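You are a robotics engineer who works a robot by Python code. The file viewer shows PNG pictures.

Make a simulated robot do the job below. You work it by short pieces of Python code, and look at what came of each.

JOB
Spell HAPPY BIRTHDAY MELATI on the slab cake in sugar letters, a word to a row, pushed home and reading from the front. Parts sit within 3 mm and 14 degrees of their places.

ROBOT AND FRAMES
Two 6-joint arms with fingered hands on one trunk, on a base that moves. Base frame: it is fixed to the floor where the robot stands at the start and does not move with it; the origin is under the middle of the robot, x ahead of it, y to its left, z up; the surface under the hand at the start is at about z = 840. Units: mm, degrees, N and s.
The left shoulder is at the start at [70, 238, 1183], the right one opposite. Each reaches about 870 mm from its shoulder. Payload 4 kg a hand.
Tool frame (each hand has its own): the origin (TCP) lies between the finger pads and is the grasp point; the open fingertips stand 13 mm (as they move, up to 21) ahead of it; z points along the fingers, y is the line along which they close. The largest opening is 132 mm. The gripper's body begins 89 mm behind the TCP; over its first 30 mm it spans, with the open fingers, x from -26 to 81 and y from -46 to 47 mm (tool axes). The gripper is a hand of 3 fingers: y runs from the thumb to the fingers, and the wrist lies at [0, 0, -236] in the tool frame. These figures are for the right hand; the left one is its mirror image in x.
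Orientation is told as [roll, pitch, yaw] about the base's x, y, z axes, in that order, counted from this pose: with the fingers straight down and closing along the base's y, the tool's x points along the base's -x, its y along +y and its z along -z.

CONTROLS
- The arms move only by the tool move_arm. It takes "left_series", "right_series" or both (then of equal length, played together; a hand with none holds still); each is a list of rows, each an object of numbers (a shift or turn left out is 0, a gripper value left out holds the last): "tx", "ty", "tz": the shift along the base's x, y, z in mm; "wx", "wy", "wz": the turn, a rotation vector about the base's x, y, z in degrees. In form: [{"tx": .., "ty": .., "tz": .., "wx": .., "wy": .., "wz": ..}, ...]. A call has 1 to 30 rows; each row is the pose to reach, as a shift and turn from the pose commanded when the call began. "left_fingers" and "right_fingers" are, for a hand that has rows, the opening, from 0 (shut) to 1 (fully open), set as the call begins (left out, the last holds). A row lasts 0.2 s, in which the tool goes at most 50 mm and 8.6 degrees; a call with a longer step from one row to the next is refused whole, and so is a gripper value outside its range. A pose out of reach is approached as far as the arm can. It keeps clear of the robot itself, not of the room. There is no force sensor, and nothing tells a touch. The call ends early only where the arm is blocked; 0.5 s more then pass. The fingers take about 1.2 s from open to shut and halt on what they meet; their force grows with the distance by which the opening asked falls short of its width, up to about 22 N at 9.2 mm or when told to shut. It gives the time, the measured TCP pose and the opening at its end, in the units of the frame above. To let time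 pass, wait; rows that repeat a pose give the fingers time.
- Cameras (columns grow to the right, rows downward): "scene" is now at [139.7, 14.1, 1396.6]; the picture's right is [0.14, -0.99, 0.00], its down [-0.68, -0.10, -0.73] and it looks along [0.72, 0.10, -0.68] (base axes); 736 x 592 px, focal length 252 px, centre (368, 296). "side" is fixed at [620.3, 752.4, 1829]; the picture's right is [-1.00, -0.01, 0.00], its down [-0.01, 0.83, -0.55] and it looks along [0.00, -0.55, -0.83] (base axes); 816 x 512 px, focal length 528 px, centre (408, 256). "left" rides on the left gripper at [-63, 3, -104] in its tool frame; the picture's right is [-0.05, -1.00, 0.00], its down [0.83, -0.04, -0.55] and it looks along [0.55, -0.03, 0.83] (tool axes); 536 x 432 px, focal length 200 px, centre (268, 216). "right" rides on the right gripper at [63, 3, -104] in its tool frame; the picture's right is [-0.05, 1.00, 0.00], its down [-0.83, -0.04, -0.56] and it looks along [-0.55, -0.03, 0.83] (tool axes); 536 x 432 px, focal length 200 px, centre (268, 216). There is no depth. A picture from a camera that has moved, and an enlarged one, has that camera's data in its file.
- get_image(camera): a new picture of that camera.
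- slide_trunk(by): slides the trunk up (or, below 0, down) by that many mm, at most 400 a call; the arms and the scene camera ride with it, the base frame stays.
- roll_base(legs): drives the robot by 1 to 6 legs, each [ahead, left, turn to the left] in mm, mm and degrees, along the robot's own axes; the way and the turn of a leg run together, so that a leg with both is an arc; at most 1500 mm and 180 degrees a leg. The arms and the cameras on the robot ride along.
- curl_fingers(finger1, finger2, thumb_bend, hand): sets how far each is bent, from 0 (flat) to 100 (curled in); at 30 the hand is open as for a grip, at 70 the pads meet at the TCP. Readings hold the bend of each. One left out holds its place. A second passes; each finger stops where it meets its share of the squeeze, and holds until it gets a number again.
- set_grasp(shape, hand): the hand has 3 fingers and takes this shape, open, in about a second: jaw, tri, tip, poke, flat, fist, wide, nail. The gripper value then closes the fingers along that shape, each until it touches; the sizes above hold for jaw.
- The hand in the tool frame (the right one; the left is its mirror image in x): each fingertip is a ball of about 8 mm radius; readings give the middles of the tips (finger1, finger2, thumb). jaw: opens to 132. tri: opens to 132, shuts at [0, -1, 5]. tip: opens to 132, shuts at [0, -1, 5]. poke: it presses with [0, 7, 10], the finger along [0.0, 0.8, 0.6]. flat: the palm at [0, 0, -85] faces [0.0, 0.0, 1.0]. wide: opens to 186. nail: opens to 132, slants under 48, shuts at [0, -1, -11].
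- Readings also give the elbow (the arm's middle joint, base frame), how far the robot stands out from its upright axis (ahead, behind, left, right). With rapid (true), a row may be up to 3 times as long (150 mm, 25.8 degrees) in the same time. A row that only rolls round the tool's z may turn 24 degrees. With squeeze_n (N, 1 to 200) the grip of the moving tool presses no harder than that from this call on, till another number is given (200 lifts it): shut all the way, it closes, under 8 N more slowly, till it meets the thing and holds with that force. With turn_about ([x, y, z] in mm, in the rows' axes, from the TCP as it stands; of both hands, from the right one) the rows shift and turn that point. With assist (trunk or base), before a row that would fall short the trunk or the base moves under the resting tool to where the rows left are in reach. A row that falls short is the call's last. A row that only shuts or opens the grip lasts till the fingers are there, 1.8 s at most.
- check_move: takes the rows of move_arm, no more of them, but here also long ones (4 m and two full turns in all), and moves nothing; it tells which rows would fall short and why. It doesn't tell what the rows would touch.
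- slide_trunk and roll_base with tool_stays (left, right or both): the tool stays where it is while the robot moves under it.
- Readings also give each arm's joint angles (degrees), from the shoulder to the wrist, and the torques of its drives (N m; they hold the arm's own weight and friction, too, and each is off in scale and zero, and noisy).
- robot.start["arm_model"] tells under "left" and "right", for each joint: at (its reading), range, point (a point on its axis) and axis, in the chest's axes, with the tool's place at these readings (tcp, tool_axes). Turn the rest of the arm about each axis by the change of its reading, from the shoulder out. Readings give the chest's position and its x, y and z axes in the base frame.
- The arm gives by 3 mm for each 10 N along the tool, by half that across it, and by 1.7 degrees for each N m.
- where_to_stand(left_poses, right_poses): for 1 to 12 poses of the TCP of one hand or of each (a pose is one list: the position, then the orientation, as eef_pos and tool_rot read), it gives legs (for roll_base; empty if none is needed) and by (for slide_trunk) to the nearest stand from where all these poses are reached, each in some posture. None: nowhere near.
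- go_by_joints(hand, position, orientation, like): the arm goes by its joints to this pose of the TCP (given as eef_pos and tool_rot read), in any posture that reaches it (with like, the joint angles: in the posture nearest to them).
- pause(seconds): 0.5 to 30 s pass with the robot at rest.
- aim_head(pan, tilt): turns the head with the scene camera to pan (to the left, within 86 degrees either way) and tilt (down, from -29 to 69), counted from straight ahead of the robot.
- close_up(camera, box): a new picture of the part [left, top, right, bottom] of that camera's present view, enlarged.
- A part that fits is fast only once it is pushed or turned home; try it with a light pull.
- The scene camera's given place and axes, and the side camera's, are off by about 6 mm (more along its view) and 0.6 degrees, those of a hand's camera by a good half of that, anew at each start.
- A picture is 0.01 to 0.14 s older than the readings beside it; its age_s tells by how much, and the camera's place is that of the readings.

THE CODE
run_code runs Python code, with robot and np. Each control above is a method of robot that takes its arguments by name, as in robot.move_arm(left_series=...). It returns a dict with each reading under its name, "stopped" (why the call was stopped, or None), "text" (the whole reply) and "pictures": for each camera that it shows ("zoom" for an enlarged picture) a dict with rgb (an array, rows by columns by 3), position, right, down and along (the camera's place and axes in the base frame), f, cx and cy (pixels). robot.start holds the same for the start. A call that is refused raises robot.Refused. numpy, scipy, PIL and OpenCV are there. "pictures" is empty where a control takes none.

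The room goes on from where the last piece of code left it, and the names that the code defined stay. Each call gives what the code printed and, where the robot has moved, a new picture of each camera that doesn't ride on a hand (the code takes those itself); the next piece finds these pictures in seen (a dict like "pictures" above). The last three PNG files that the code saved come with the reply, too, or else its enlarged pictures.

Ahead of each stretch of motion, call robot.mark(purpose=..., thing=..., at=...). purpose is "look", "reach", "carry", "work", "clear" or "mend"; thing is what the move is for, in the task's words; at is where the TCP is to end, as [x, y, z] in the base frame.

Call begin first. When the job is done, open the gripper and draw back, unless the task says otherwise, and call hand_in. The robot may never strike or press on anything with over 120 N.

Request:
begin()

```text
The code runs in /workdir/runs/start0.
time: 0.0
left_eef_pos: [313.3, 326.9, 1084.7]
left_tool_rot: [-0.1, 0.1, 0.0]
left_gripper_width: 131.6
left_shape: jaw
left_bend: [30.0, 30.0, 30.0]
left_fingertips: [[-12.3, 75.4, 5.1], [11.7, 73.8, 4.9], [-0.7, -74.4, 3.1]]
left_joint angles: [15.2, 128.5, 0.0, 136.5, -51.4, 75.2, -54.0]
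left_joint torques: [3.24, 7.01, -0.44, -2.47, 0.01, -0.04, -0.01]
left_elbow: [45.3, 489.8, 1381.4]
right_eef_pos: [621.4, -25.3, 1191.1]
right_tool_rot: [-0.1, 0.1, 0.0]
right_gripper_width: 132.0
right_shape: jaw
right_bend: [30.0, 30.0, 30.0]
right_fingertips: [[12.0, 73.8, 4.8], [-12.4, 74.4, 4.8], [0.5, -74.9, 3.2]]
right_joint angles: [113.0, -19.4, 0.0, 2.3, 8.1, -113.8, -68.8]
right_joint torques: [16.21, 3.45, 2.26, 3.95, 0.3, 0.21, 0.26]
right_elbow: [338.9, -129.8, 1328.5]
trunk travel left (down, up): [-629.0, 311.0]
robot x, y, heading: [-0.9, 2.7, -0.2]
stands out: [670.0, 235.0, 571.0, 306.0]
chest position: [3.5, 1.2, 1182.3]
chest axes: [[1.0, 0.0, -0.0024], [0.0, 1.0, -0.0013], [0.0024, 0.0013, 1.0]]
head pan, tilt: [8.1, 42.9]
at 0 s; pictures: scene, side
```

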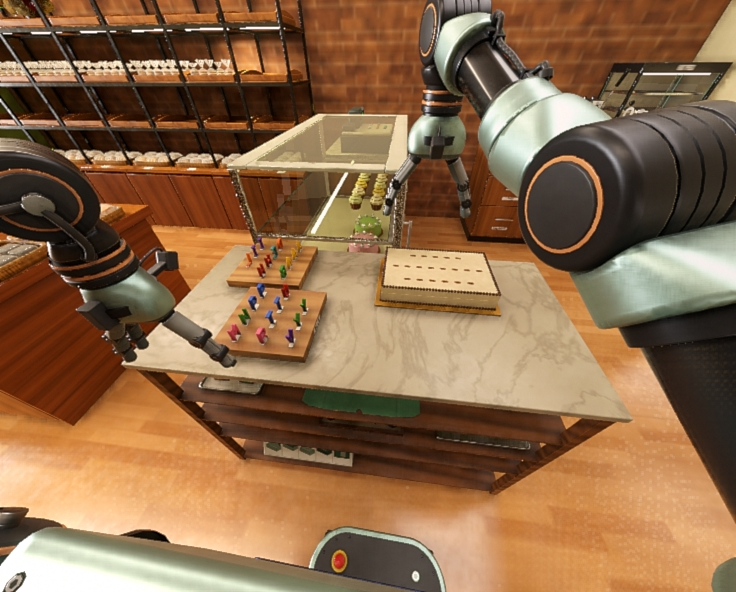

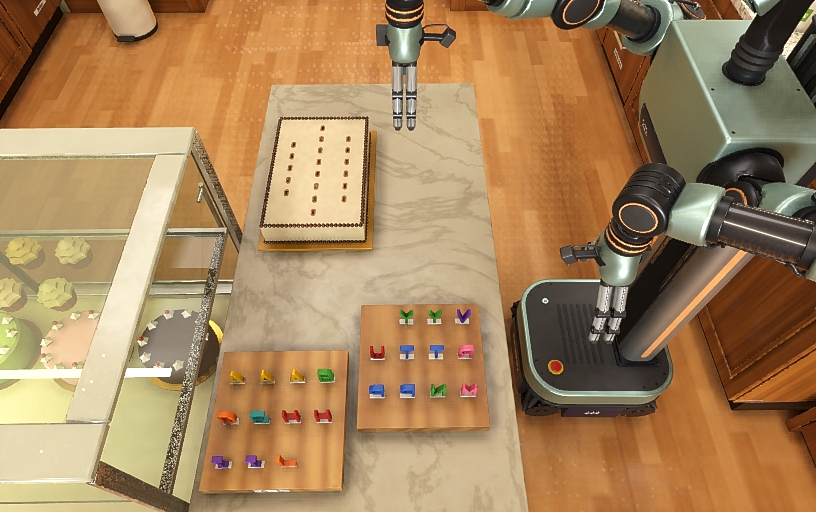

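```python
import pprint
print(robot.start.keys())
for k,v in robot.start['pictures'].items():
    print(k,{a:b for a,b in v.items() if a!='rgb'})
pprint.pprint(robot.start['arm_model'])
r=robot.close_up(camera='side',box=[340,290,500,440])
r=robot.close_up(camera='side',box=[190,340,360,500])
r=robot.close_up(camera='side',box=[240,105,400,260])
```

```text
dict_keys(['stopped', 'text', 'time', 'left_eef_pos', 'left_tool_rot', 'left_gripper_width', 'left_shape', 'left_bend', 'left_fingertips', 'left_joint angles', 'left_joint torques', 'left_elbow', 'right_eef_pos', 'right_tool_rot', 'right_gripper_width', 'right_shape', 'right_bend', 'right_fingertips', 'right_joint angles', 'right_joint torques', 'right_elbow', 'trunk travel left (down, up)', 'robot x, y, heading', 'stands out', 'chest position', 'chest axes', 'head pan, tilt', 'pictures', 'arm_model'])
scene {'position': array([ 139.7,   14.1, 1396.6]), 'right': array([ 1.409e-01, -9.900e-01,  9.000e-04]), 'down': array([-0.6753, -0.0968, -0.7311]), 'along': array([ 0.7239,  0.1024, -0.6822]), 'f': 252.1, 'cx': 368.0, 'cy': 296.0, 'age_s': 0.036}
right {'position': array([ 559.2,  -21.2, 1295.5]), 'right': array([ 0.052 ,  0.9987, -0.0012]), 'down': array([ 0.8321, -0.0426,  0.5531]), 'along': array([ 0.5522, -0.0298, -0.8331]), 'f': 199.9, 'cx': 268.0, 'cy': 216.0, 'age_s': 0.022}
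left {'position': array([ 376.5,  330.6, 1187.7]), 'right': array([ 0.0525, -0.9987,  0.0011]), 'down': array([-0.8303, -0.043 ,  0.5557]), 'along': array([-0.5549, -0.03  , -0.8314]), 'f': 199.9, 'cx': 268.0, 'cy': 216.0, 'age_s': 0.025}
side {'position': array([ 620.3,  752.4, 1829. ]), 'right': array([-1.    , -0.0081,  0.    ]), 'down': array([-0.0067,  0.8329, -0.5534]), 'along': array([ 0.0045, -0.5534, -0.8329]), 'f': 527.6, 'cx': 408.0, 'cy': 256.0, 'age_s': 0.098}
{'left': {'at': [15.23, 128.45, 0.0, 136.49, -51.44, 75.22, -54.03],
          'axis': [[0.0, -1.0, -0.0013],
                   [0.9642, -0.0003, 0.2651],
                   [0.0, 0.0, 0.0],
                   [0.2076, 0.6228, -0.7543],
                   [-0.7834, 0.5676, 0.2531],
                   [0.5875, 0.8092, 0.0035],
                   [-0.0038, -0.0016, 1.0]],
          'point': [[67.2, 166.3, 0.8],
                    [67.2, 236.1, 0.9],
                    [51.3, 311.4, 58.7],
                    [43.2, 486.9, 201.4],
                    [139.8, 445.7, 193.9],
                    [307.9, 324.0, 139.6],
                    [308.1, 324.0, 84.6]],
          'range': [[-66.0, 170.0],
                    [-23.0, 147.0],
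                    [0.0, 0.0],
                    [2.0, 144.0],
                    [-164.0, 164.0],
                    [-115.0, 115.0],
                    [-172.0, 172.0]],
          'slides': [False, False, False, False, False, False, False],
          'tcp': [308.8, 324.3, -96.7],
          'tool_axes': [[-1.0, 0.0001, -0.0038],
                        [0.0001, 1.0, 0.0016],
                        [0.0038, 0.0016, -1.0]]},
 'right': {'at': [113.0, -19.39, 0.0, 2.25, 8.14, -113.8, -68.76],
           'axis': [[0.0, -1.0, -0.0013],
                    [0.393, 0.0012, -0.9195],
                    [0.0, 0.0, 0.0],
                    [0.3052, -0.9435, 0.1292],
                    [0.8513, 0.3312, 0.4069],
                    [0.3626, -0.932, -0.0001],
                    [0.0034, 0.0014, -1.0]],
           'point': [[67.2, -169.4, 0.4],
                     [67.2, -239.2, 0.3],
                     [150.6, -207.3, 36.0],
                     [333.5, -133.0, 146.8],
                     [432.2, -99.1, 160.8],
                     [614.8, -28.1, 248.1],
                     [615.0, -28.0, 193.1]],
           'range': [[-66.0, 170.0],
                     [-23.0, 147.0],
                     [0.0, 0.0],
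                     [2.0, 144.0],
                     [-164.0, 164.0],
                     [-115.0, 115.0],
                     [-172.0, 172.0]],
           'slides': [False, False, False, False, False, False, False],
           'tcp': [615.6, -27.8, 11.7],
           'tool_axes': [[-1.0, -0.0003, -0.0034],
                         [-0.0003, 1.0, 0.0014],
                         [0.0034, 0.0014, -1.0]]}}
at 0 s; pictures: 002_zoom.png, 003_zoom.png, 004_zoom.png
```

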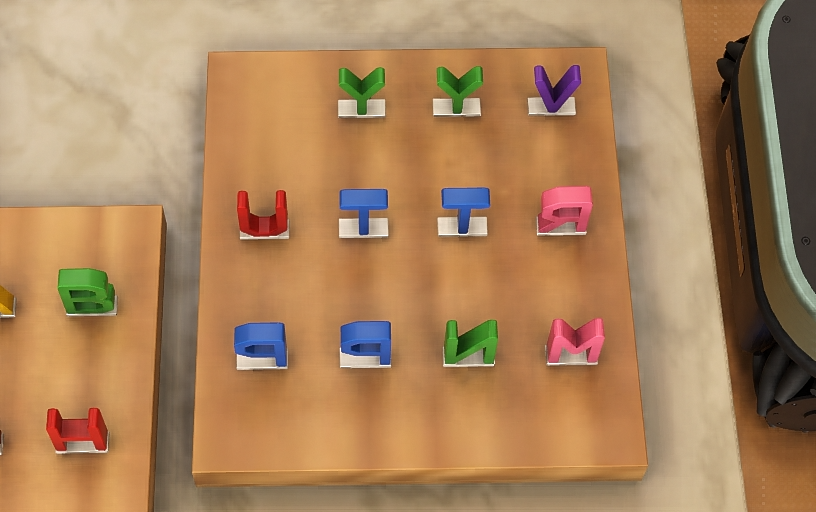

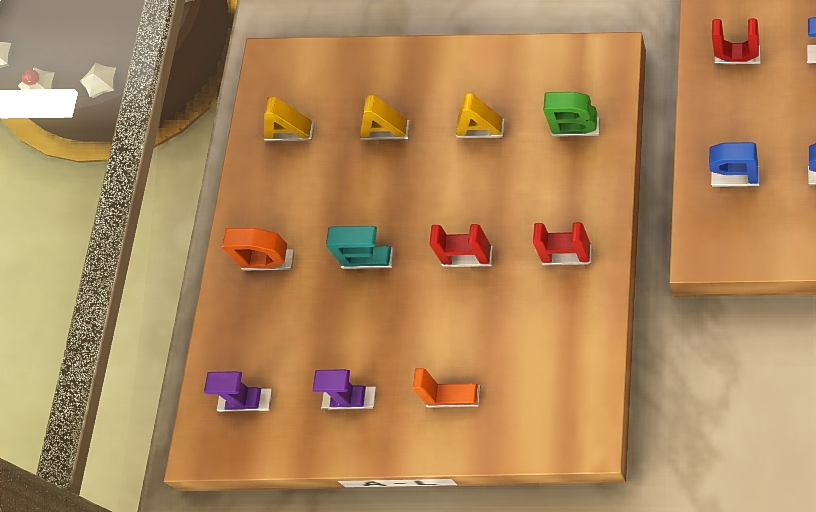

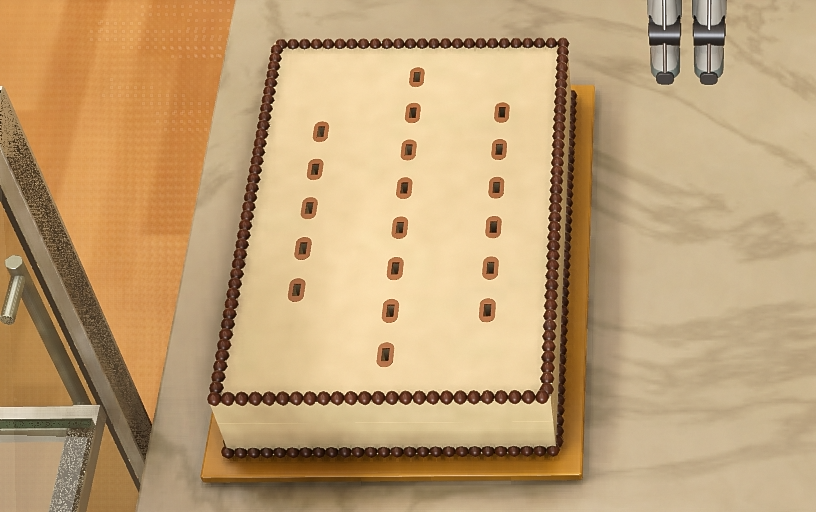

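```python
r=robot.close_up(camera='scene',box=[215,275,335,370])
r=robot.close_up(camera='scene',box=[215,225,335,300])
r=robot.close_up(camera='scene',box=[370,235,510,325])
```

```text
at 0 s; pictures: 005_zoom.png, 006_zoom.png, 007_zoom.png
```

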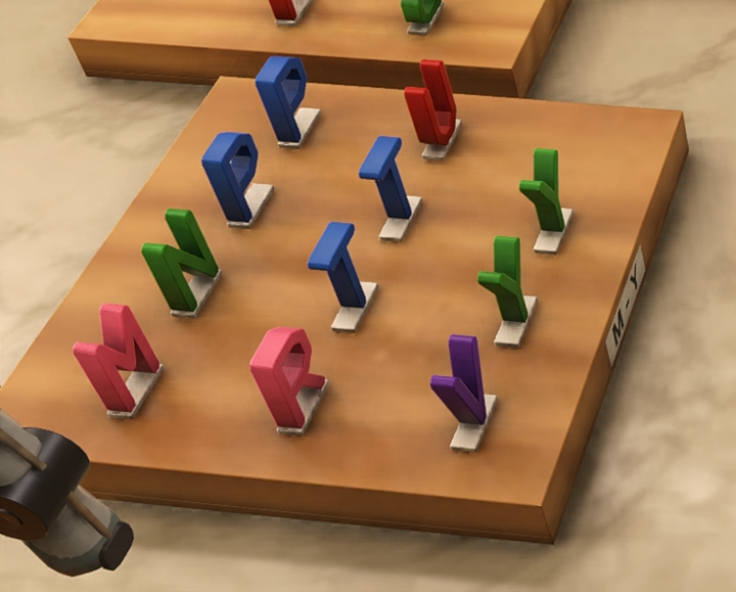

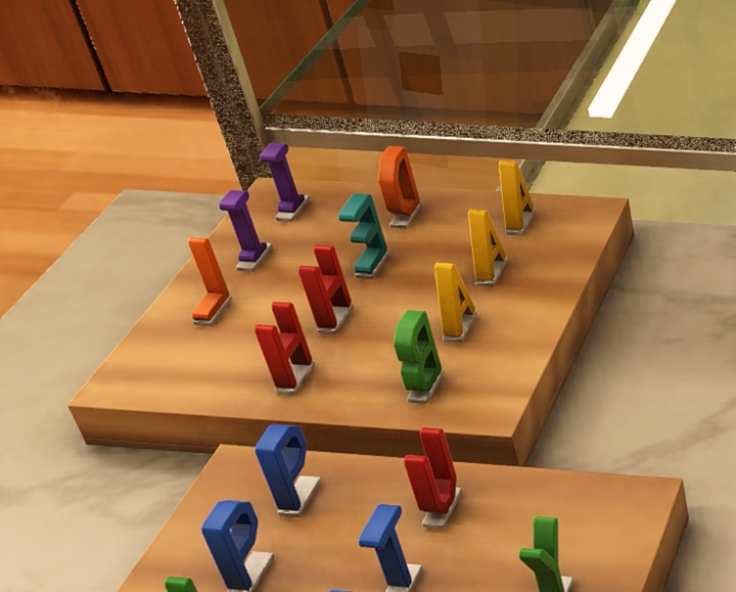

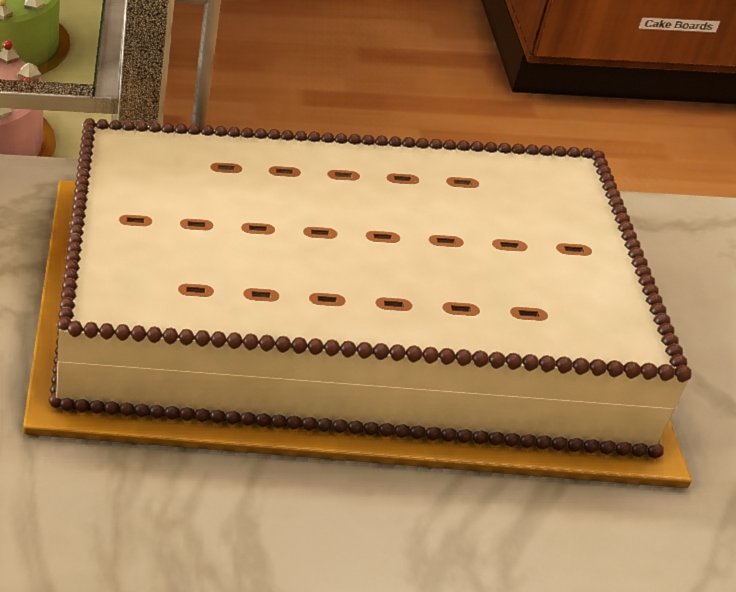

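```python
from PIL import Image
import cv2
def save(p,name):
    Image.fromarray(p['rgb']).save(name)
r=robot.get_image(camera='right'); save(r['pictures']['right'],'r0.png')
r=robot.get_image(camera='left'); save(r['pictures']['left'],'l0.png')
print(r['text'])
```

```text
taken
at 0 s; pictures: r0.png, l0.png
```

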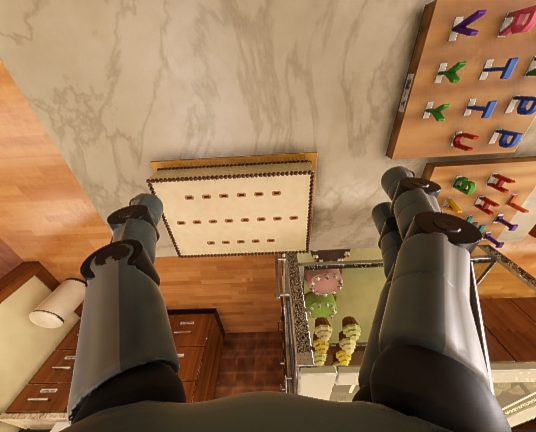

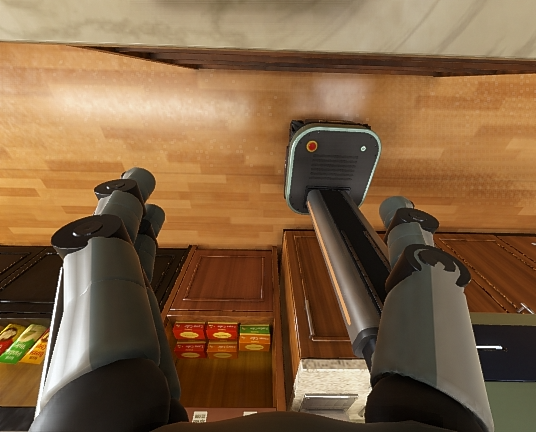

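```python
def ray(p,u,v):
    d=p['along']+p['right']*(u-p['cx'])/p['f']+p['down']*(v-p['cy'])/p['f']
    return np.array(p['position'],float), d/np.linalg.norm(d)
def onz(p,u,v,z):
    o,d=ray(p,u,v); return o+d*(z-o[2])/d[2]
def proj(p,X):
    X=np.asarray(X,float)-p['position']
    z=X@p['along']; return np.stack([p['cx']+p['f']*(X@p['right'])/z,p['cy']+p['f']*(X@p['down'])/z],-1)
def tri(obs):
    A=np.zeros((3,3));b=np.zeros(3);R=[]
    for p,u,v in obs:
        o,d=ray(p,u,v);M=np.eye(3)-np.outer(d,d);A+=M;b+=M@o;R.append((o,M))
    X=np.linalg.solve(A,b);return X,[np.linalg.norm(M@(X-o)) for o,M in R]
def zoom(cam,box,name=None):
    r=robot.close_up(camera=cam,box=[int(b) for b in box]); p=r['pictures']['zoom']
    if name: save(p,name)
    return p
zs_cake=zoom('side',[240,105,400,260]); zc_cake=zoom('scene',[370,235,510,325]); zr_cake=zoom('right',[140,145,330,265],'a.png')
for p in (zs_cake,zc_cake,zr_cake): print({a:b for a,b in p.items() if a!='rgb'},p['rgb'].shape)
def slots(p,thr=70):
    g=p['rgb'].astype(float).mean(2)
    m=(g<thr).astype(np.uint8)
    n,l,s,c=cv2.connectedComponentsWithStats(m)
    return [(c[i],s[i]) for i in range(1,n) if 8<s[i,4]<400]
for c,s in slots(zs_cake):
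    if 280<c[0]<520 and 60<c[1]<380: print(c.round(1),s)
```

```text
{'position': array([ 620.3,  752.4, 1829. ]), 'right': array([-1.    , -0.0081,  0.    ]), 'down': array([-0.0067,  0.8329, -0.5534]), 'along': array([ 0.0045, -0.5534, -0.8329]), 'f': 1742.8, 'cx': 698.7, 'cy': 498.8, 'age_s': 0.098} (512, 816, 3)
{'position': array([ 139.7,   14.1, 1396.6]), 'right': array([ 1.409e-01, -9.900e-01,  9.000e-04]), 'down': array([-0.6753, -0.0968, -0.7311]), 'along': array([ 0.7239,  0.1024, -0.6822]), 'f': 1325.5, 'cx': -10.5, 'cy': 380.1, 'age_s': 0.036} (592, 736, 3)
{'position': array([ 559.2,  -21.2, 1295.5]), 'right': array([ 0.052 ,  0.9987, -0.0012]), 'down': array([ 0.8321, -0.0426,  0.5531]), 'along': array([ 0.5522, -0.0298, -0.8331]), 'f': 564.0, 'cx': 361.1, 'cy': 247.0, 'age_s': 0.022} (432, 536, 3)
[416.2  77.3] [413  72   7  10  54]
[501.5 111.6] [498 107   8  11  64]
[412.5 112.5] [409 108   8  10  60]
[321.3 130.4] [318 126   7  11  51]
[408.6 144.5] [406 144   6   2  11]
[498.5 149.6] [495 144   8  11  58]
[409.  151.1] [407 148   5   7  32]
[314.7 168.7] [311 164   8  11  70]
[403.9 187.1] [400 182   8  11  73]
[496.  187.3] [493 182   7  11  68]
[309.5 206.5] [306 202   8  12  60]
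[493.1 227. ] [490 221   7  12  76]
[399.3 228.4] [396 224   7   9  51]
[302.6 247.5] [299 242   8  12  75]
[394.7 267.9] [391 262   8  12  74]
[490.  267.9] [486 262   8  12  75]
[296.2 289.5] [292 284   9  12  80]
[486.9 309.9] [483 304   8  12  80]
[389.6 312.2] [386 307   8  10  60]
[385.3 353.7] [381 348   9  13  73]
at 0 s; pictures: a.png
```

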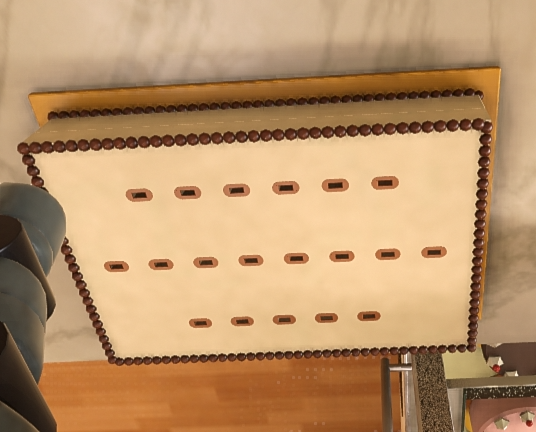

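```python
from scipy import ndimage as ndi
def ovals(p,poly,amin=80,amax=1500):
    im=p['rgb'].astype(float)
    mask=np.zeros(im.shape[:2],np.uint8); cv2.fillPoly(mask,[np.array(poly,np.int32)],1)
    g=im[...,1]
    bg=cv2.medianBlur(p['rgb'][...,1].copy(),61).astype(float)
    m=(g<0.75*bg)&(mask>0)
    m=ndi.binary_fill_holes(m)
    n,l,s,c=cv2.connectedComponentsWithStats(m.astype(np.uint8))
    return np.array([c[i]+0.5 for i in range(1,n) if amin<s[i,4]<amax])
os_=ovals(zs_cake,[(295,58),(548,58),(535,385),(235,385)])
oc=ovals(zc_cake,[(110,145),(590,172),(655,350),(95,310)])
or_=ovals(zr_cake,[(60,165),(470,145),(462,338),(120,348),(90,270)])
print(len(os_),len(oc),len(or_))
def order(p,pts):
    P=np.array([onz(p,u,v,915) for u,v in pts])
    idx=sorted(range(len(P)),key=lambda i:-P[i,0])
    rows=[idx[:5],idx[5:13],idx[13:]]
    out=[]
    for r in rows: out+=sorted(r,key=lambda i:-P[i,1])
    return pts[out]
os_=order(zs_cake,os_);oc=order(zc_cake,oc);or_=order(zr_cake,or_)
np.set_printoptions(precision=1,suppress=True,linewidth=150)
for i in range(19):
    X,e=tri([(zs_cake,*os_[i]),(zc_cake,*oc[i]),(zr_cake,*or_[i])])
    print(i,X,np.array(e), onz(zs_cake,*os_[i],915),onz(zc_cake,*oc[i],915),onz(zr_cake,*or_[i],915))
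```

```text
19 19 19
0 [904.6 -36.6 894.7] [4.4 2.7 4.7] [901.6 -24.1 915. ] [870.3 -36.2 915. ] [884.8 -31.7 915. ]
1 [905.7 -75.8 894.1] [4.1 2.  4.3] [902.3 -61.8 915. ] [871.5 -73.3 915. ] [885.  -69.3 915. ]
2 [ 906.7 -115.2  893.5] [3.9 1.3 4. ] [903.  -99.7 915. ] [ 872.7 -110.5  915. ] [ 885.1 -106.8  915. ]
3 [ 907.8 -154.5  893. ] [3.7 0.6 3.8] [ 903.7 -137.4  915. ] [ 873.9 -147.7  915. ] [ 885.2 -144.2  915. ]
4 [ 908.7 -193.8  892.7] [3.4 0.2 3.7] [ 904.4 -175.2  915. ] [ 875.  -184.8  915. ] [ 885.4 -181.7  915. ]
5 [835.1  21.3 896.1] [5.  3.8 5.9] [834.8  31.7 915. ] [805.   18.1 915. ] [819.6  24.4 915. ]
6 [836.3 -17.8 895.4] [4.8 3.1 5.5] [835.5  -6.1 915. ] [806.2 -19.  915. ] [819.7 -13.4 915. ]
7 [837.3 -57.  894.7] [4.7 2.4 5.3] [836.2 -43.9 915. ] [807.3 -56.1 915. ] [819.8 -50.9 915. ]
8 [838.4 -96.3 894. ] [4.4 1.7 5. ] [836.9 -81.7 915. ] [808.4 -93.2 915. ] [820.  -88.5 915. ]
9 [ 839.4 -135.8  893.4] [4.2 1.2 4.9] [ 837.6 -119.5  915. ] [ 809.6 -130.5  915. ] [ 820.1 -126.   915. ]
10 [ 840.2 -175.2  893. ] [3.9 1.  4.8] [ 838.3 -157.2  915. ] [ 810.8 -167.7  915. ] [ 820.2 -163.6  915. ]
11 [ 841.  -214.5  892.8] [3.8 1.1 4.8] [ 839.  -195.1  915. ] [ 812. -205.  915.] [ 820.3 -201.   915. ]
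12 [ 841.8 -253.9  892.5] [3.6 1.6 5. ] [ 839.7 -232.8  915. ] [ 813.1 -242.4  915. ] [ 820.4 -238.4  915. ]
13 [768.3 -18.7 896. ] [5.4 3.4 6.5] [769.8  -7.2 915. ] [742.4 -20.4 915. ] [754.4 -13.7 915. ]
14 [769.3 -57.8 895.3] [5.2 2.8 6.3] [770.5 -44.8 915. ] [743.6 -57.6 915. ] [754.6 -51.3 915. ]
15 [770.2 -97.1 894.7] [5.  2.1 6.1] [771.2 -82.8 915. ] [744.7 -94.7 915. ] [754.7 -89.  915. ]
16 [ 771.2 -136.6  894.1] [4.8 1.7 5.9] [ 771.9 -120.6  915. ] [ 745.7 -132.   915. ] [ 755.  -126.6  915. ]
17 [ 772.  -175.9  893.6] [4.6 1.6 6. ] [ 772.6 -158.3  915. ] [ 746.9 -169.3  915. ] [ 755. -164.  915.]
18 [ 772.8 -215.3  893.3] [4.4 1.8 6. ] [ 773.3 -196.   915. ] [ 748.  -206.6  915. ] [ 755.3 -201.5  915. ]
at 0 s; pictures: none, as the robot has not moved
```

```python
zsA=zoom('side',[355,300,491,410],'a.png')
zsB=zoom('side',[205,360,341,480],'b.png')
zrA=zoom('right',[400,0,536,160],'c.png')
for p in (zsA,zsB,zrA): print({a:b for a,b in p.items() if a in('f','cx','cy')},p['rgb'].shape)
```

```text
{'f': 2455.8, 'cx': 338.2, 'cy': -204.8} (512, 816, 3)
{'f': 2251.1, 'cx': 984.0, 'cy': -443.7} (512, 816, 3)
{'f': 539.8, 'cx': -187.6, 'cy': 583.2} (432, 536, 3)
at 0 s; pictures: a.png, b.png, c.png
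```

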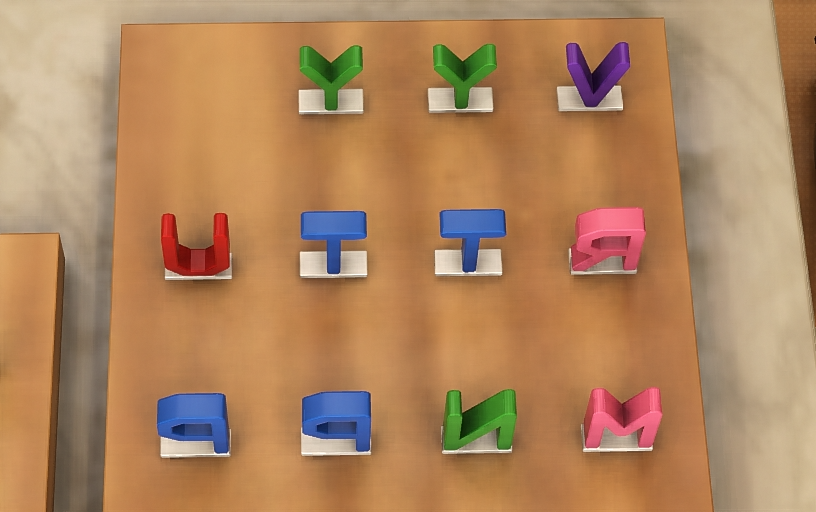

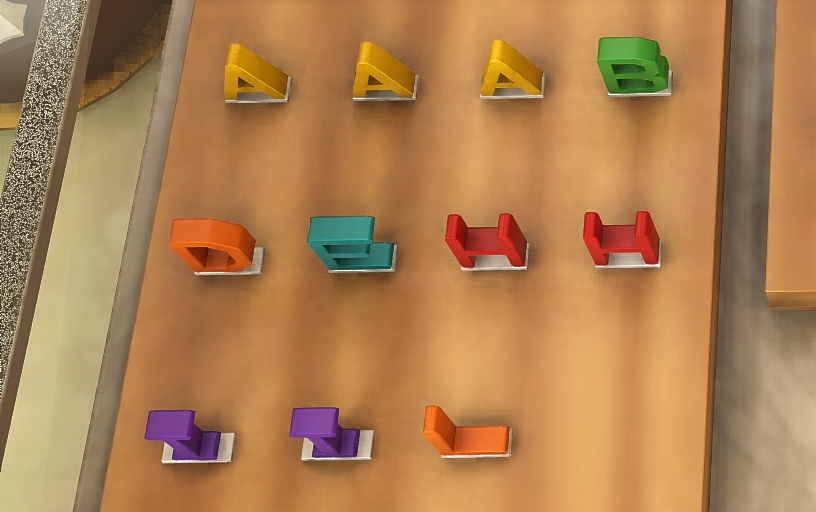

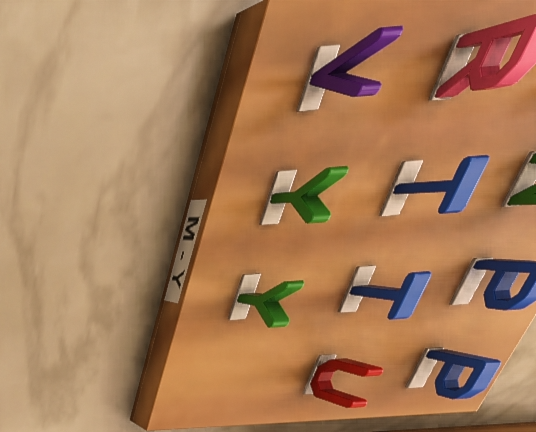

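```python
p=zoom('scene',[372,140,492,236],'a.png')
p=zoom('scene',[95,295,245,385],'b.png')
p=zoom('side',[540,235,676,350],'c.png')
```

```text
at 0 s; pictures: a.png, b.png, c.png
```

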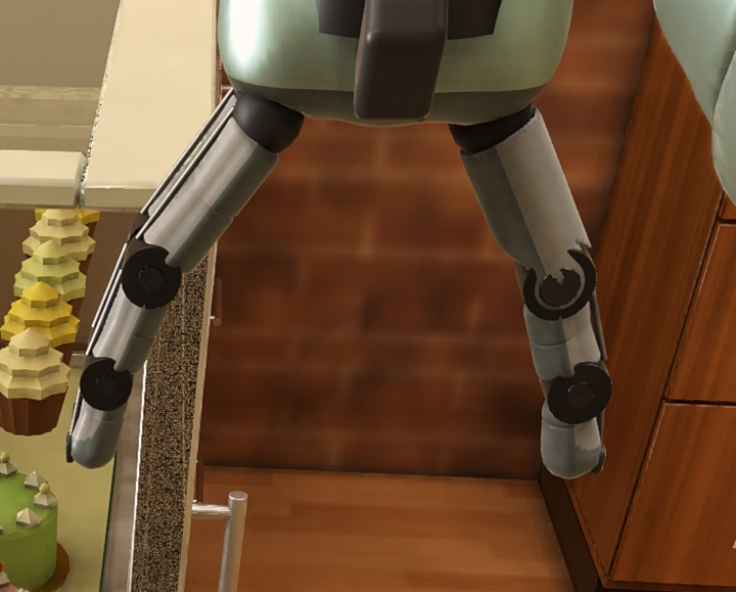

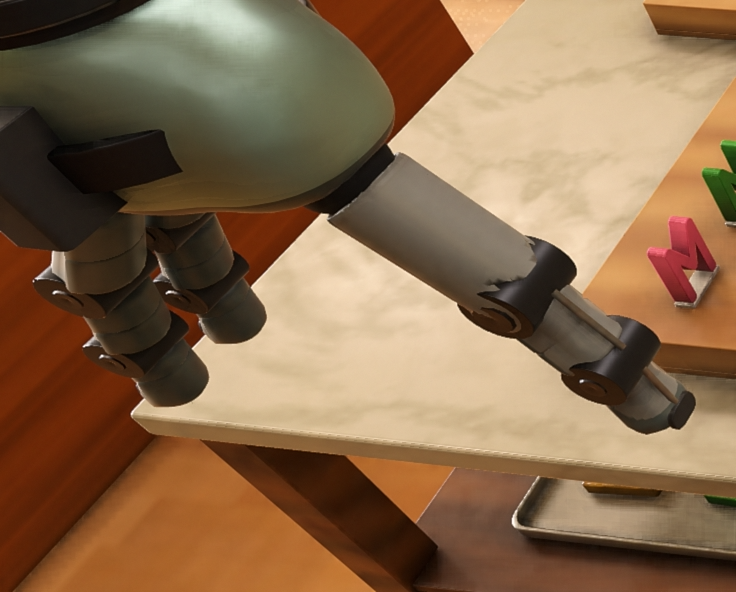

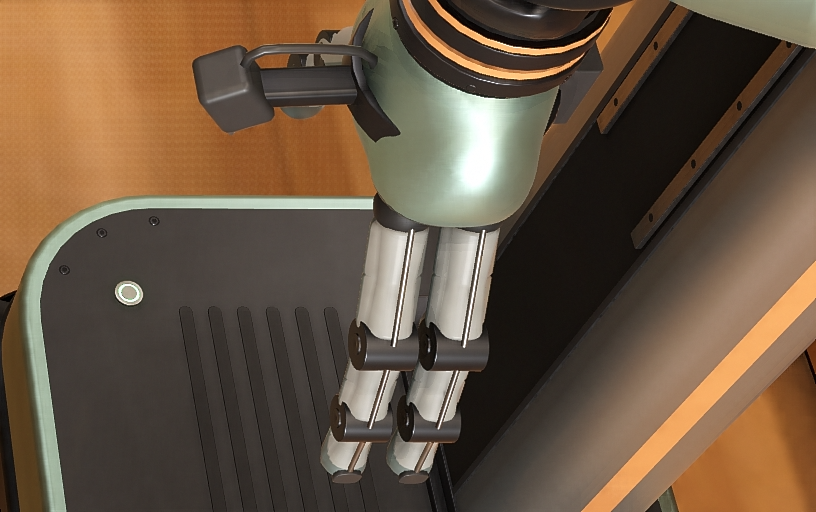

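```python
p=zoom('right',[355,155,495,275],'a.png')
p=zoom('right',[70,175,200,290],'b.png')
p=zoom('side',[336,50,472,135],'c.png')
```

```text
at 0 s; pictures: a.png, b.png, c.png
```

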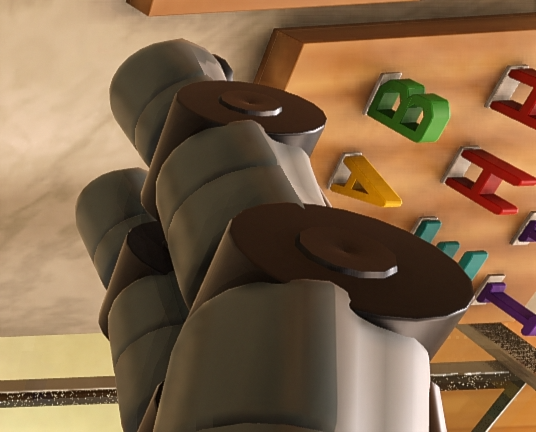

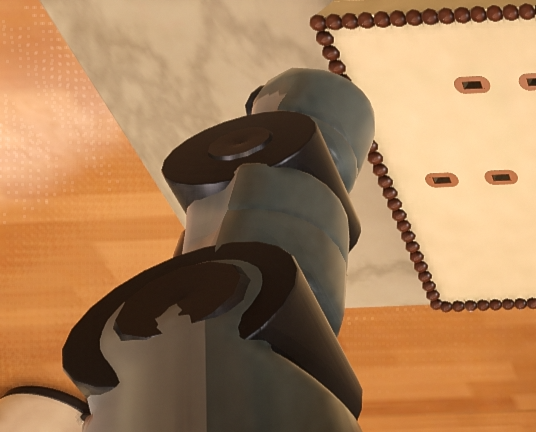

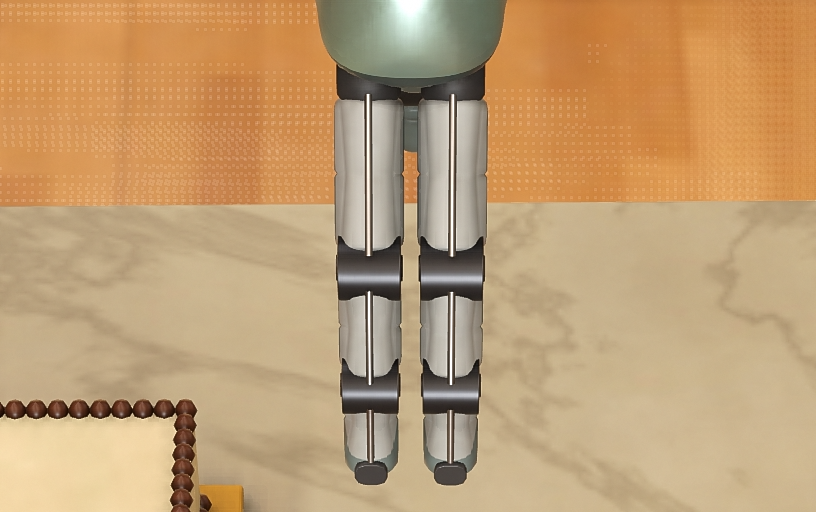

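```python
def bigpic(cam,x0,y0,x1,y1,S=6):
    # mosaic of 6x enlargements; returns a picture dict with the base camera's pose
    W,H={'side':(816,512),'scene':(736,592),'right':(536,432),'left':(536,432)}[cam]
    f0={'side':527.6,'scene':252.1,'right':199.9,'left':199.9}[cam]
    w,h=W//S,H//S
    out=np.zeros(((y1-y0)*S,(x1-x0)*S,3),np.uint8); P=None
    for yy in range(y0,y1,h-4):
        for xx in range(x0,x1,w-4):
            xa=min(xx,W-w); ya=min(yy,H-h)
            p=robot.close_up(camera=cam,box=[xa,ya,xa+w,ya+h])['pictures']['zoom']
            if P is None:
                P={k:v for k,v in p.items() if k!='rgb'}; P['f']=f0*S;P['cx']=(W/2-x0)*S;P['cy']=(H/2-y0)*S
            s=P['f']/p['f']
            M=np.array([[s,0,P['cx']-s*p['cx']+0.5*s-0.5],[0,s,P['cy']-s*p['cy']+0.5*s-0.5]])
            im=cv2.warpAffine(p['rgb'],M,out.shape[1::-1],flags=cv2.INTER_LINEAR)
            m=cv2.warpAffine(np.full(p['rgb'].shape[:2],255,np.uint8),M,out.shape[1::-1])==255
            out[m]=im[m]
    P['rgb']=out
    return P
BS=bigpic('side',190,295,500,500); save(BS,'a.png')
BC=bigpic('scene',215,228,335,368); save(BC,'b.png')
BR=bigpic('right',380,0,536,255); save(BR,'c.png')
```

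```text
at 0 s; pictures: a.png, b.png, c.png
```

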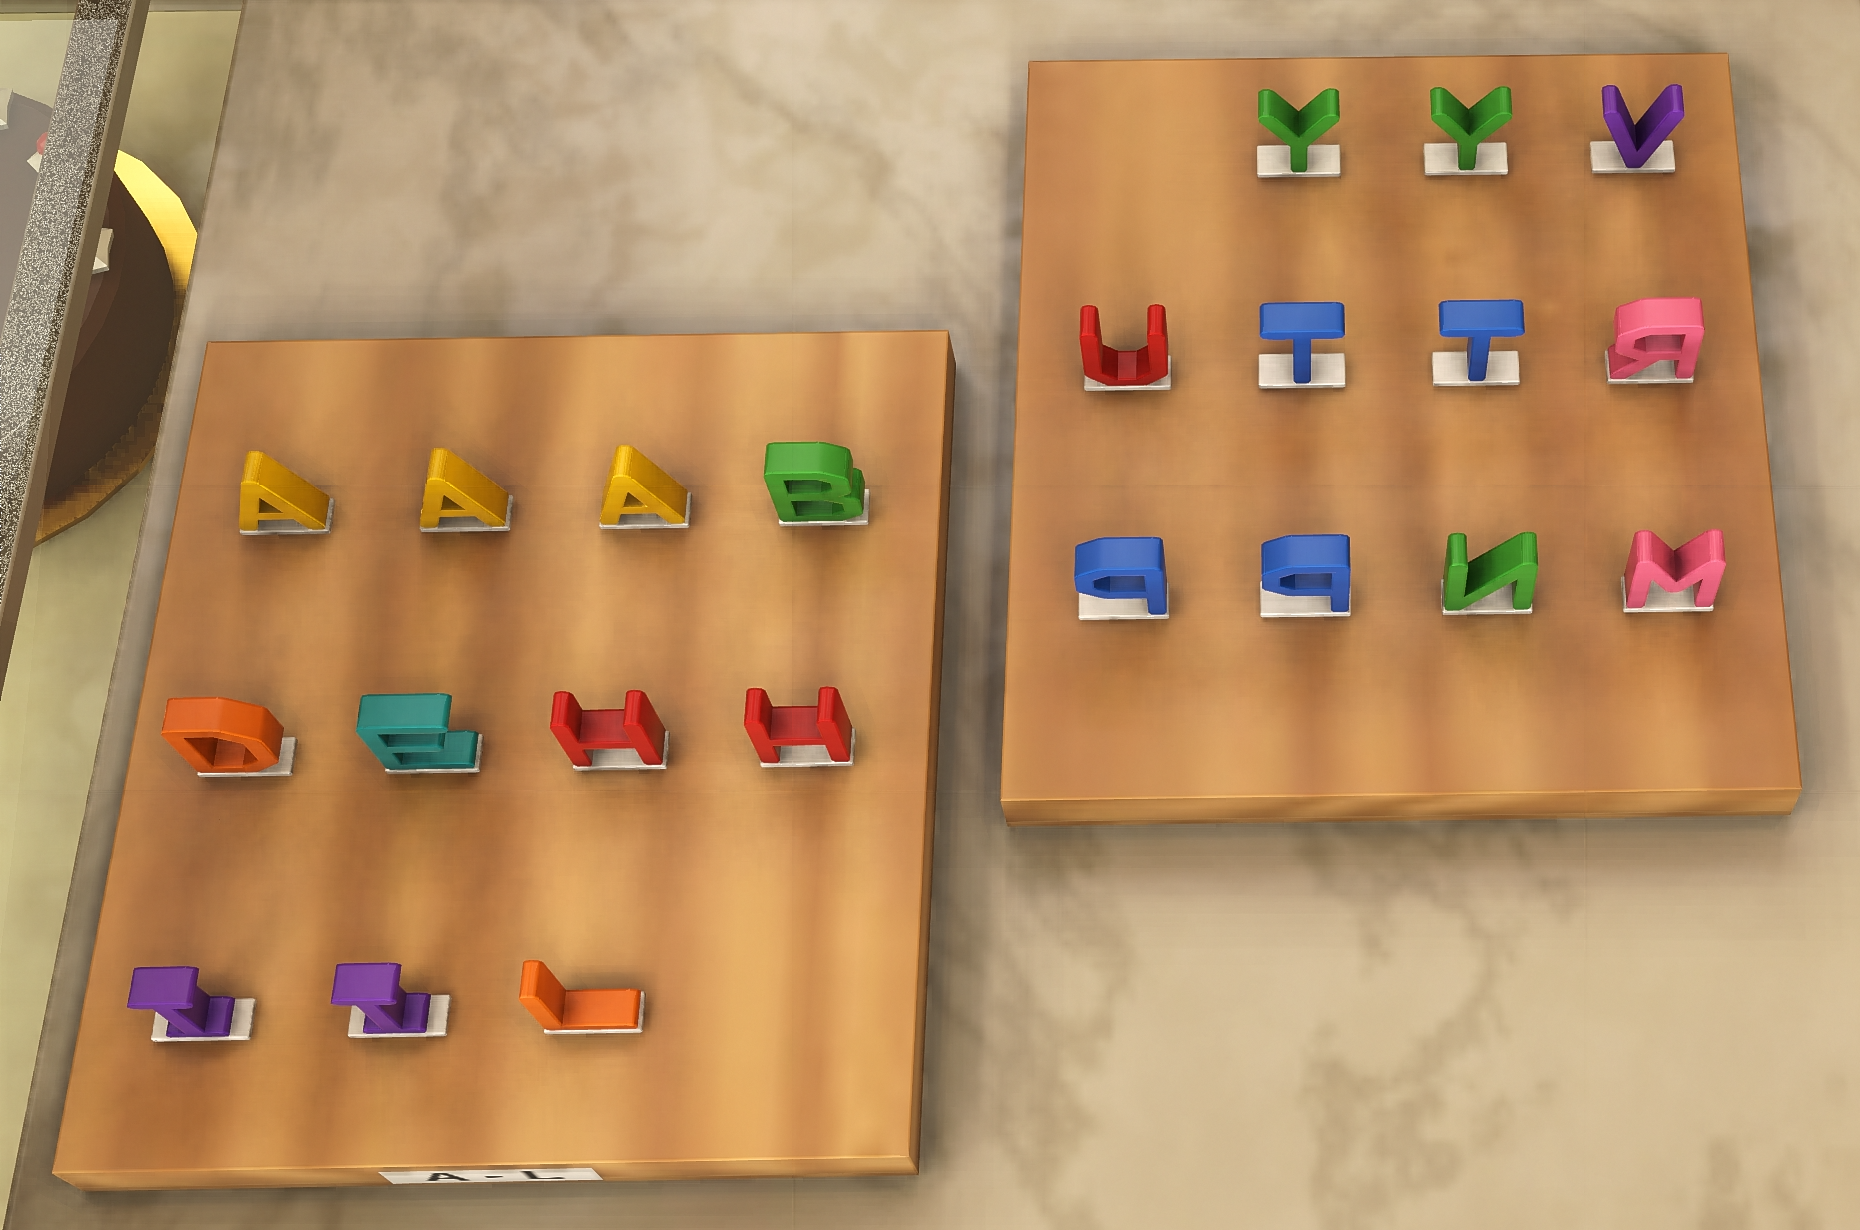

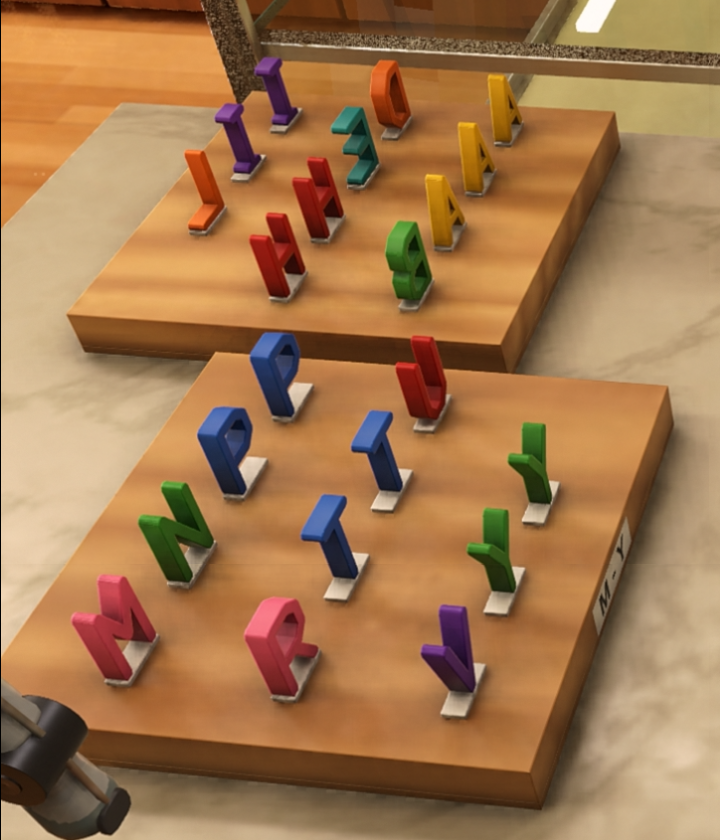

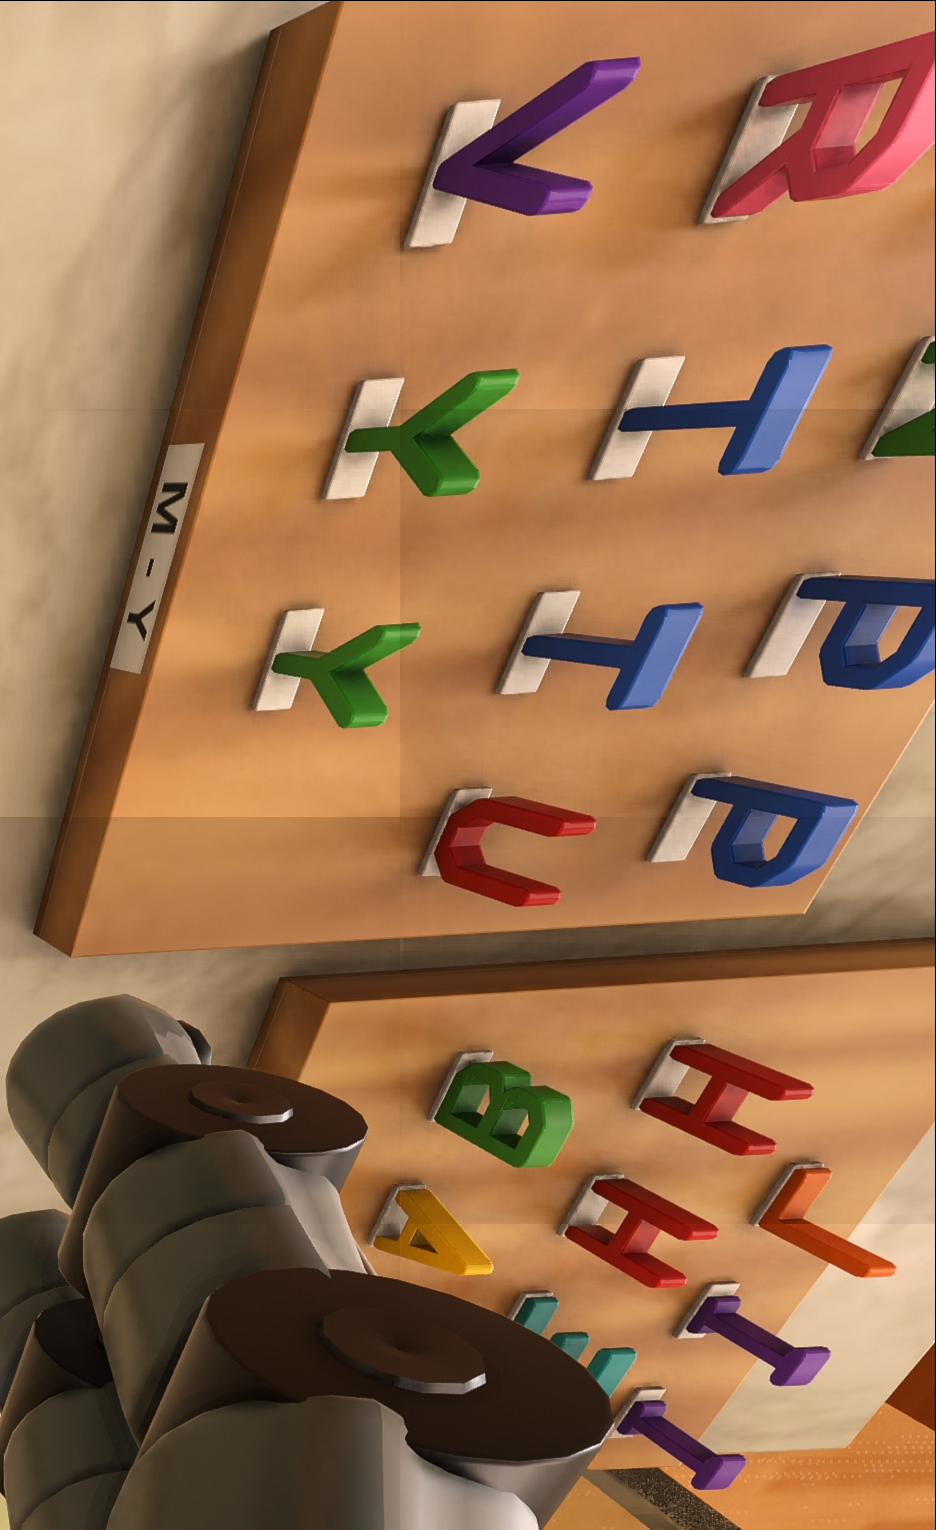

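```python
from scipy.optimize import least_squares
from scipy.spatial.transform import Rotation as Rot
def corr(p,c):
    # c: 3 shifts and 3 turns (deg) in the camera's own axes
    A=np.array([p['right'],p['down'],p['along']],float).T
    U,_,Vt=np.linalg.svd(A);A=U@Vt
    q=dict(p); q['position']=np.array(p['position'])+A@np.array(c[:3])
    B=A@Rot.from_rotvec(np.radians(c[3:6])).as_matrix()
    q['right'],q['down'],q['along']=B.T
    return q
PT={
'MY_pm':dict(s=(1029,61),c=(668,386),r=(71,957)),
'MY_mm':dict(s=(1728,53),c=(532,772)),
'MY_pp':dict(s=(1001,800),c=(215,352),r=(804,913)),
'AL_mm':dict(s=(948,330),c=(500,345),r=(329,1002)),
'AL_pm':dict(s=(208,342),c=(615,112)),
'AL_mp':dict(s=(909,1157),c=(67,315)),
'Y1pm':dict(s=(1257,146),r=(254,709),c=(559,482)),'Y1mm':dict(s=(1339,145),r=(287,609),c=(541,519)),'Y1mp':dict(s=(1340,174),r=(324,608),c=(523,518)),'Y1pp':dict(s=(1257,175),r=(288,709)),
'Y2pm':dict(s=(1424,144),r=(325,498),c=(524,567)),'Y2mm':dict(s=(1506,143),r=(361,380),c=(505,611)),'Y2mp':dict(s=(1507,172),r=(404,378),c=(484,610)),'Y2pp':dict(s=(1425,173),r=(363,497)),
'T1pm':dict(s=(1259,354),r=(500,693),c=(412,470)),'T1mm':dict(s=(1344,353),r=(540,593),c=(391,507)),'T1mp':dict(s=(1345,385),r=(579,591),c=(371,506)),'T1pp':dict(s=(1259,386),r=(534,691)),
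'T2pm':dict(s=(1433,352),r=(592,479),c=(368,555)),'T2mm':dict(s=(1518,351),r=(640,358),c=(345,597)),'T2mp':dict(s=(1519,382),r=(685,356),c=(323,595)),'T2pp':dict(s=(1434,383),r=(632,477)),
'T1top_mp':dict(s=(1344,331),r=(701,604),c=(352,447)),
'T2top_mp':dict(s=(1524,328),r=(830,347),c=(303,535)),
}
pics={'s':BS,'c':BC,'r':BR}
names=list(PT)
X0=np.array([tri([(pics[k],*uv) for k,uv in PT[n].items()])[0] for n in names])
SL=[(0,k) for k in np.arange(5)-2]+[(1,k) for k in np.arange(8)-3.5]+[(2,k) for k in np.arange(6)-2.5]
def slotpos(g):
    cx,cy,z,yaw,pit,row=g
    a=np.radians(yaw);ex=np.array([np.cos(a),np.sin(a),0]);ey=np.array([-np.sin(a),np.cos(a),0])
    return np.array([np.array([cx,cy,z])+ex*(1-r)*row-ey*k*pit for r,k in SL])
def res(x):
    C={'s':x[0:6],'c':x[6:12],'r':x[12:18]}; g=x[18:24]; X=x[24:].reshape(-1,3); out=[]
    S=slotpos(g)
    for k,p,o in (('s',zs_cake,os_),('c',zc_cake,oc),('r',zr_cake,or_)):
        out.append((proj(corr(p,C[k]),S)-o).ravel()/0.5)
    cp={k:corr(pics[k],C[k]) for k in pics}
    for n,Xi in zip(names,X):
        for k,uv in PT[n].items(): out.append((proj(cp[k],Xi)-uv)/(1.5 if 'top' not in n else 4))
    out.append((X[:6,2]-X[:6,2].mean())/0.2)
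    out+= [C['s']/[4,4,6,.4,.4,.4],C['c']/[4,4,6,.4,.4,.4],C['r']/[2,2,3,.25,.25,.25]]
    return np.concatenate(out)
x0=np.r_[np.zeros(18),838,-116,895,1,39,67,X0.ravel()]
sol=least_squares(res,x0); x=sol.x
np.set_printoptions(precision=2,suppress=True,linewidth=150)
print(np.sqrt(np.mean(sol.fun**2)));print(x[:18].reshape(3,6));print(x[18:24])
for n,Xi in zip(names,x[24:].reshape(-1,3)): print(n,Xi)
CAL={'side':x[0:6].copy(),'scene':x[6:12].copy(),'right':x[12:18].copy(),'left':np.zeros(6)}; G0=x[18:24].copy()
```

```text
0.4039485513495874
[[ 3.05 -0.9   1.72  0.1   0.44  0.09]
 [-6.14  0.66 -2.45  0.54  0.04  0.54]
 [-1.11  1.1   1.73  0.03 -0.07 -0.39]]
[ 825.54 -110.13  909.22    0.75   38.06   66.05]
MY_pm [708.86 233.38 869.13]
MY_mm [468.92 228.23 869.05]
MY_pp [704.43 483.27 869.15]
AL_mm [730.05 332.25 869.08]
AL_pm [969.51 337.48 869.08]
AL_mp [724.66 582.13 869.05]
Y1pm [630.02 266.67 871.9 ]
Y1mm [602.56 266.26 872.66]
Y1mp [602.52 276.79 872.66]
Y1pp [630.3  277.3  871.96]
Y2pm [573.97 265.8  872.39]
Y2mm [546.57 265.01 872.23]
Y2mp [546.52 275.97 872.62]
Y2pp [574.14 276.59 872.6 ]
T1pm [628.67 341.59 872.35]
T1mm [601.54 340.87 872.24]
T1mp [601.35 351.82 872.38]
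T1pp [628.69 352.33 872.07]
T2pm [572.62 340.71 872.25]
T2mm [545.19 339.88 872.09]
T2mp [545.21 350.91 872.92]
T2pp [572.77 351.43 873.05]
T1top_mp [602.09 350.92 912.53]
T2top_mp [546.33 349.85 913.04]
at 0 s; pictures: none, as the robot has not moved
```

```python
cS,cC,cR=corr(BS,CAL['side']),corr(BC,CAL['scene']),corr(BR,CAL['right'])
# plate front edges (+y side, top) in the side mosaic
def Rz(a):
    a=np.radians(a);return np.array([[np.cos(a),-np.sin(a),0],[np.sin(a),np.cos(a),0],[0,0,1]])
edges={'Y1':((1257,175),(1340,174)),'Y2':((1425,173),(1507,172)),'V':((1591,171),(1674,170)),'U':((1085,388),(1170,387)),'T1':((1259,386),(1345,385)),'T2':((1434,383),(1519,382)),'R':((1608,381),(1693,380)),
'P1':((1079,617),(1168,616)),'P2':((1261,614),(1350,613)),'N':((1443,612),(1532,611)),'M':((1624,609),(1713,608)),
'A1':((240,532),(329,531)),'A2':((420,530),(509,529)),'A3':((600,527),(688,526)),'B':((780,523),(867,522)),
'D':((198,774),(291,773)),'E':((385,771),(478,770)),'H1':((573,768),(665,767)),'H2':((761,765),(852,764)),
'I1':((152,1039),(249,1038)),'I2':((349,1035),(446,1034)),'L':((545,1031),(641,1030))}
LP={}
for n,(a,b) in edges.items():
    A=onz(cS,*a,872.3);B=onz(cS,*b,872.3);LP[n]=(A+B)/2+Rz(1.15)@[0,-5.4,0];LP[n][2]=869.1
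    print(n,LP[n],np.linalg.norm(A-B).round(1))
def rect(p,C,yaw,yoff,S=6,w=22,h0=-3,h1=50):
    us=np.arange(-w,w,1/S); vs=np.arange(h1,h0,-1/S)
    U,V=np.meshgrid(us,vs); P=C+np.stack([U,np.full_like(U,yoff),V],-1)@Rz(yaw).T
    uv=proj(p,P)-0.5
    im=cv2.remap(p['rgb'],uv[...,0].astype(np.float32),uv[...,1].astype(np.float32),cv2.INTER_LINEAR)
    for u in range(-20,21,10): im[::3,int((u+w)*S)]=255
    for v in range(0,50,10): im[int((h1-v)*S),::3]=255
    return im
rows=[np.hstack([rect(cR,LP[n],1.15,-5) for n in ['Y2','T2','R','P1','U','V']]),np.hstack([rect(cR,LP[n],1.15,-5) for n in ['B','H2','L','I2','A3','H1']]),
np.hstack([rect(cS,LP[n],1.15,5) for n in ['Y2','T2','R','P1','M','N']]),np.hstack([rect(cS,LP[n],1.15,5) for n in ['B','A3','D','E','H2','I2']])]
Image.fromarray(np.vstack(rows)).save('a.png')
```

```text
Y1 [616.45 271.82 869.1 ] 27.7
Y2 [560.44 270.79 869.1 ] 27.4
V [504.69 269.76 869.1 ] 27.8
U [670.99 347.73 869.1 ] 27.3
T1 [615.02 346.79 869.1 ] 27.6
T2 [558.95 345.5  869.1 ] 27.3
R [502.97 344.55 869.1 ] 27.4
P1 [669.67 422.61 869.1 ] 27.4
P2 [613.68 421.43 869.1 ] 27.4
N [557.6  420.56 869.1 ] 27.4
M [501.73 419.38 869.1 ] 27.5
A1 [932.26 396.71 869.1 ] 27.7
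A2 [876.29 395.82 869.1 ] 27.7
A3 [820.43 394.6  869.1 ] 27.4
B [764.51 393.05 869.1 ] 27.2
D [930.6  471.56 869.1 ] 27.7
E [874.94 470.45 869.1 ] 27.7
H1 [819.04 469.33 869.1 ] 27.5
H2 [763.04 468.21 869.1 ] 27.2
I1 [928.99 546.62 869.1 ] 27.6
I2 [872.98 545.33 869.1 ] 27.7
L [817.27 544.05 869.1 ] 27.4
at 0 s; pictures: a.png
```

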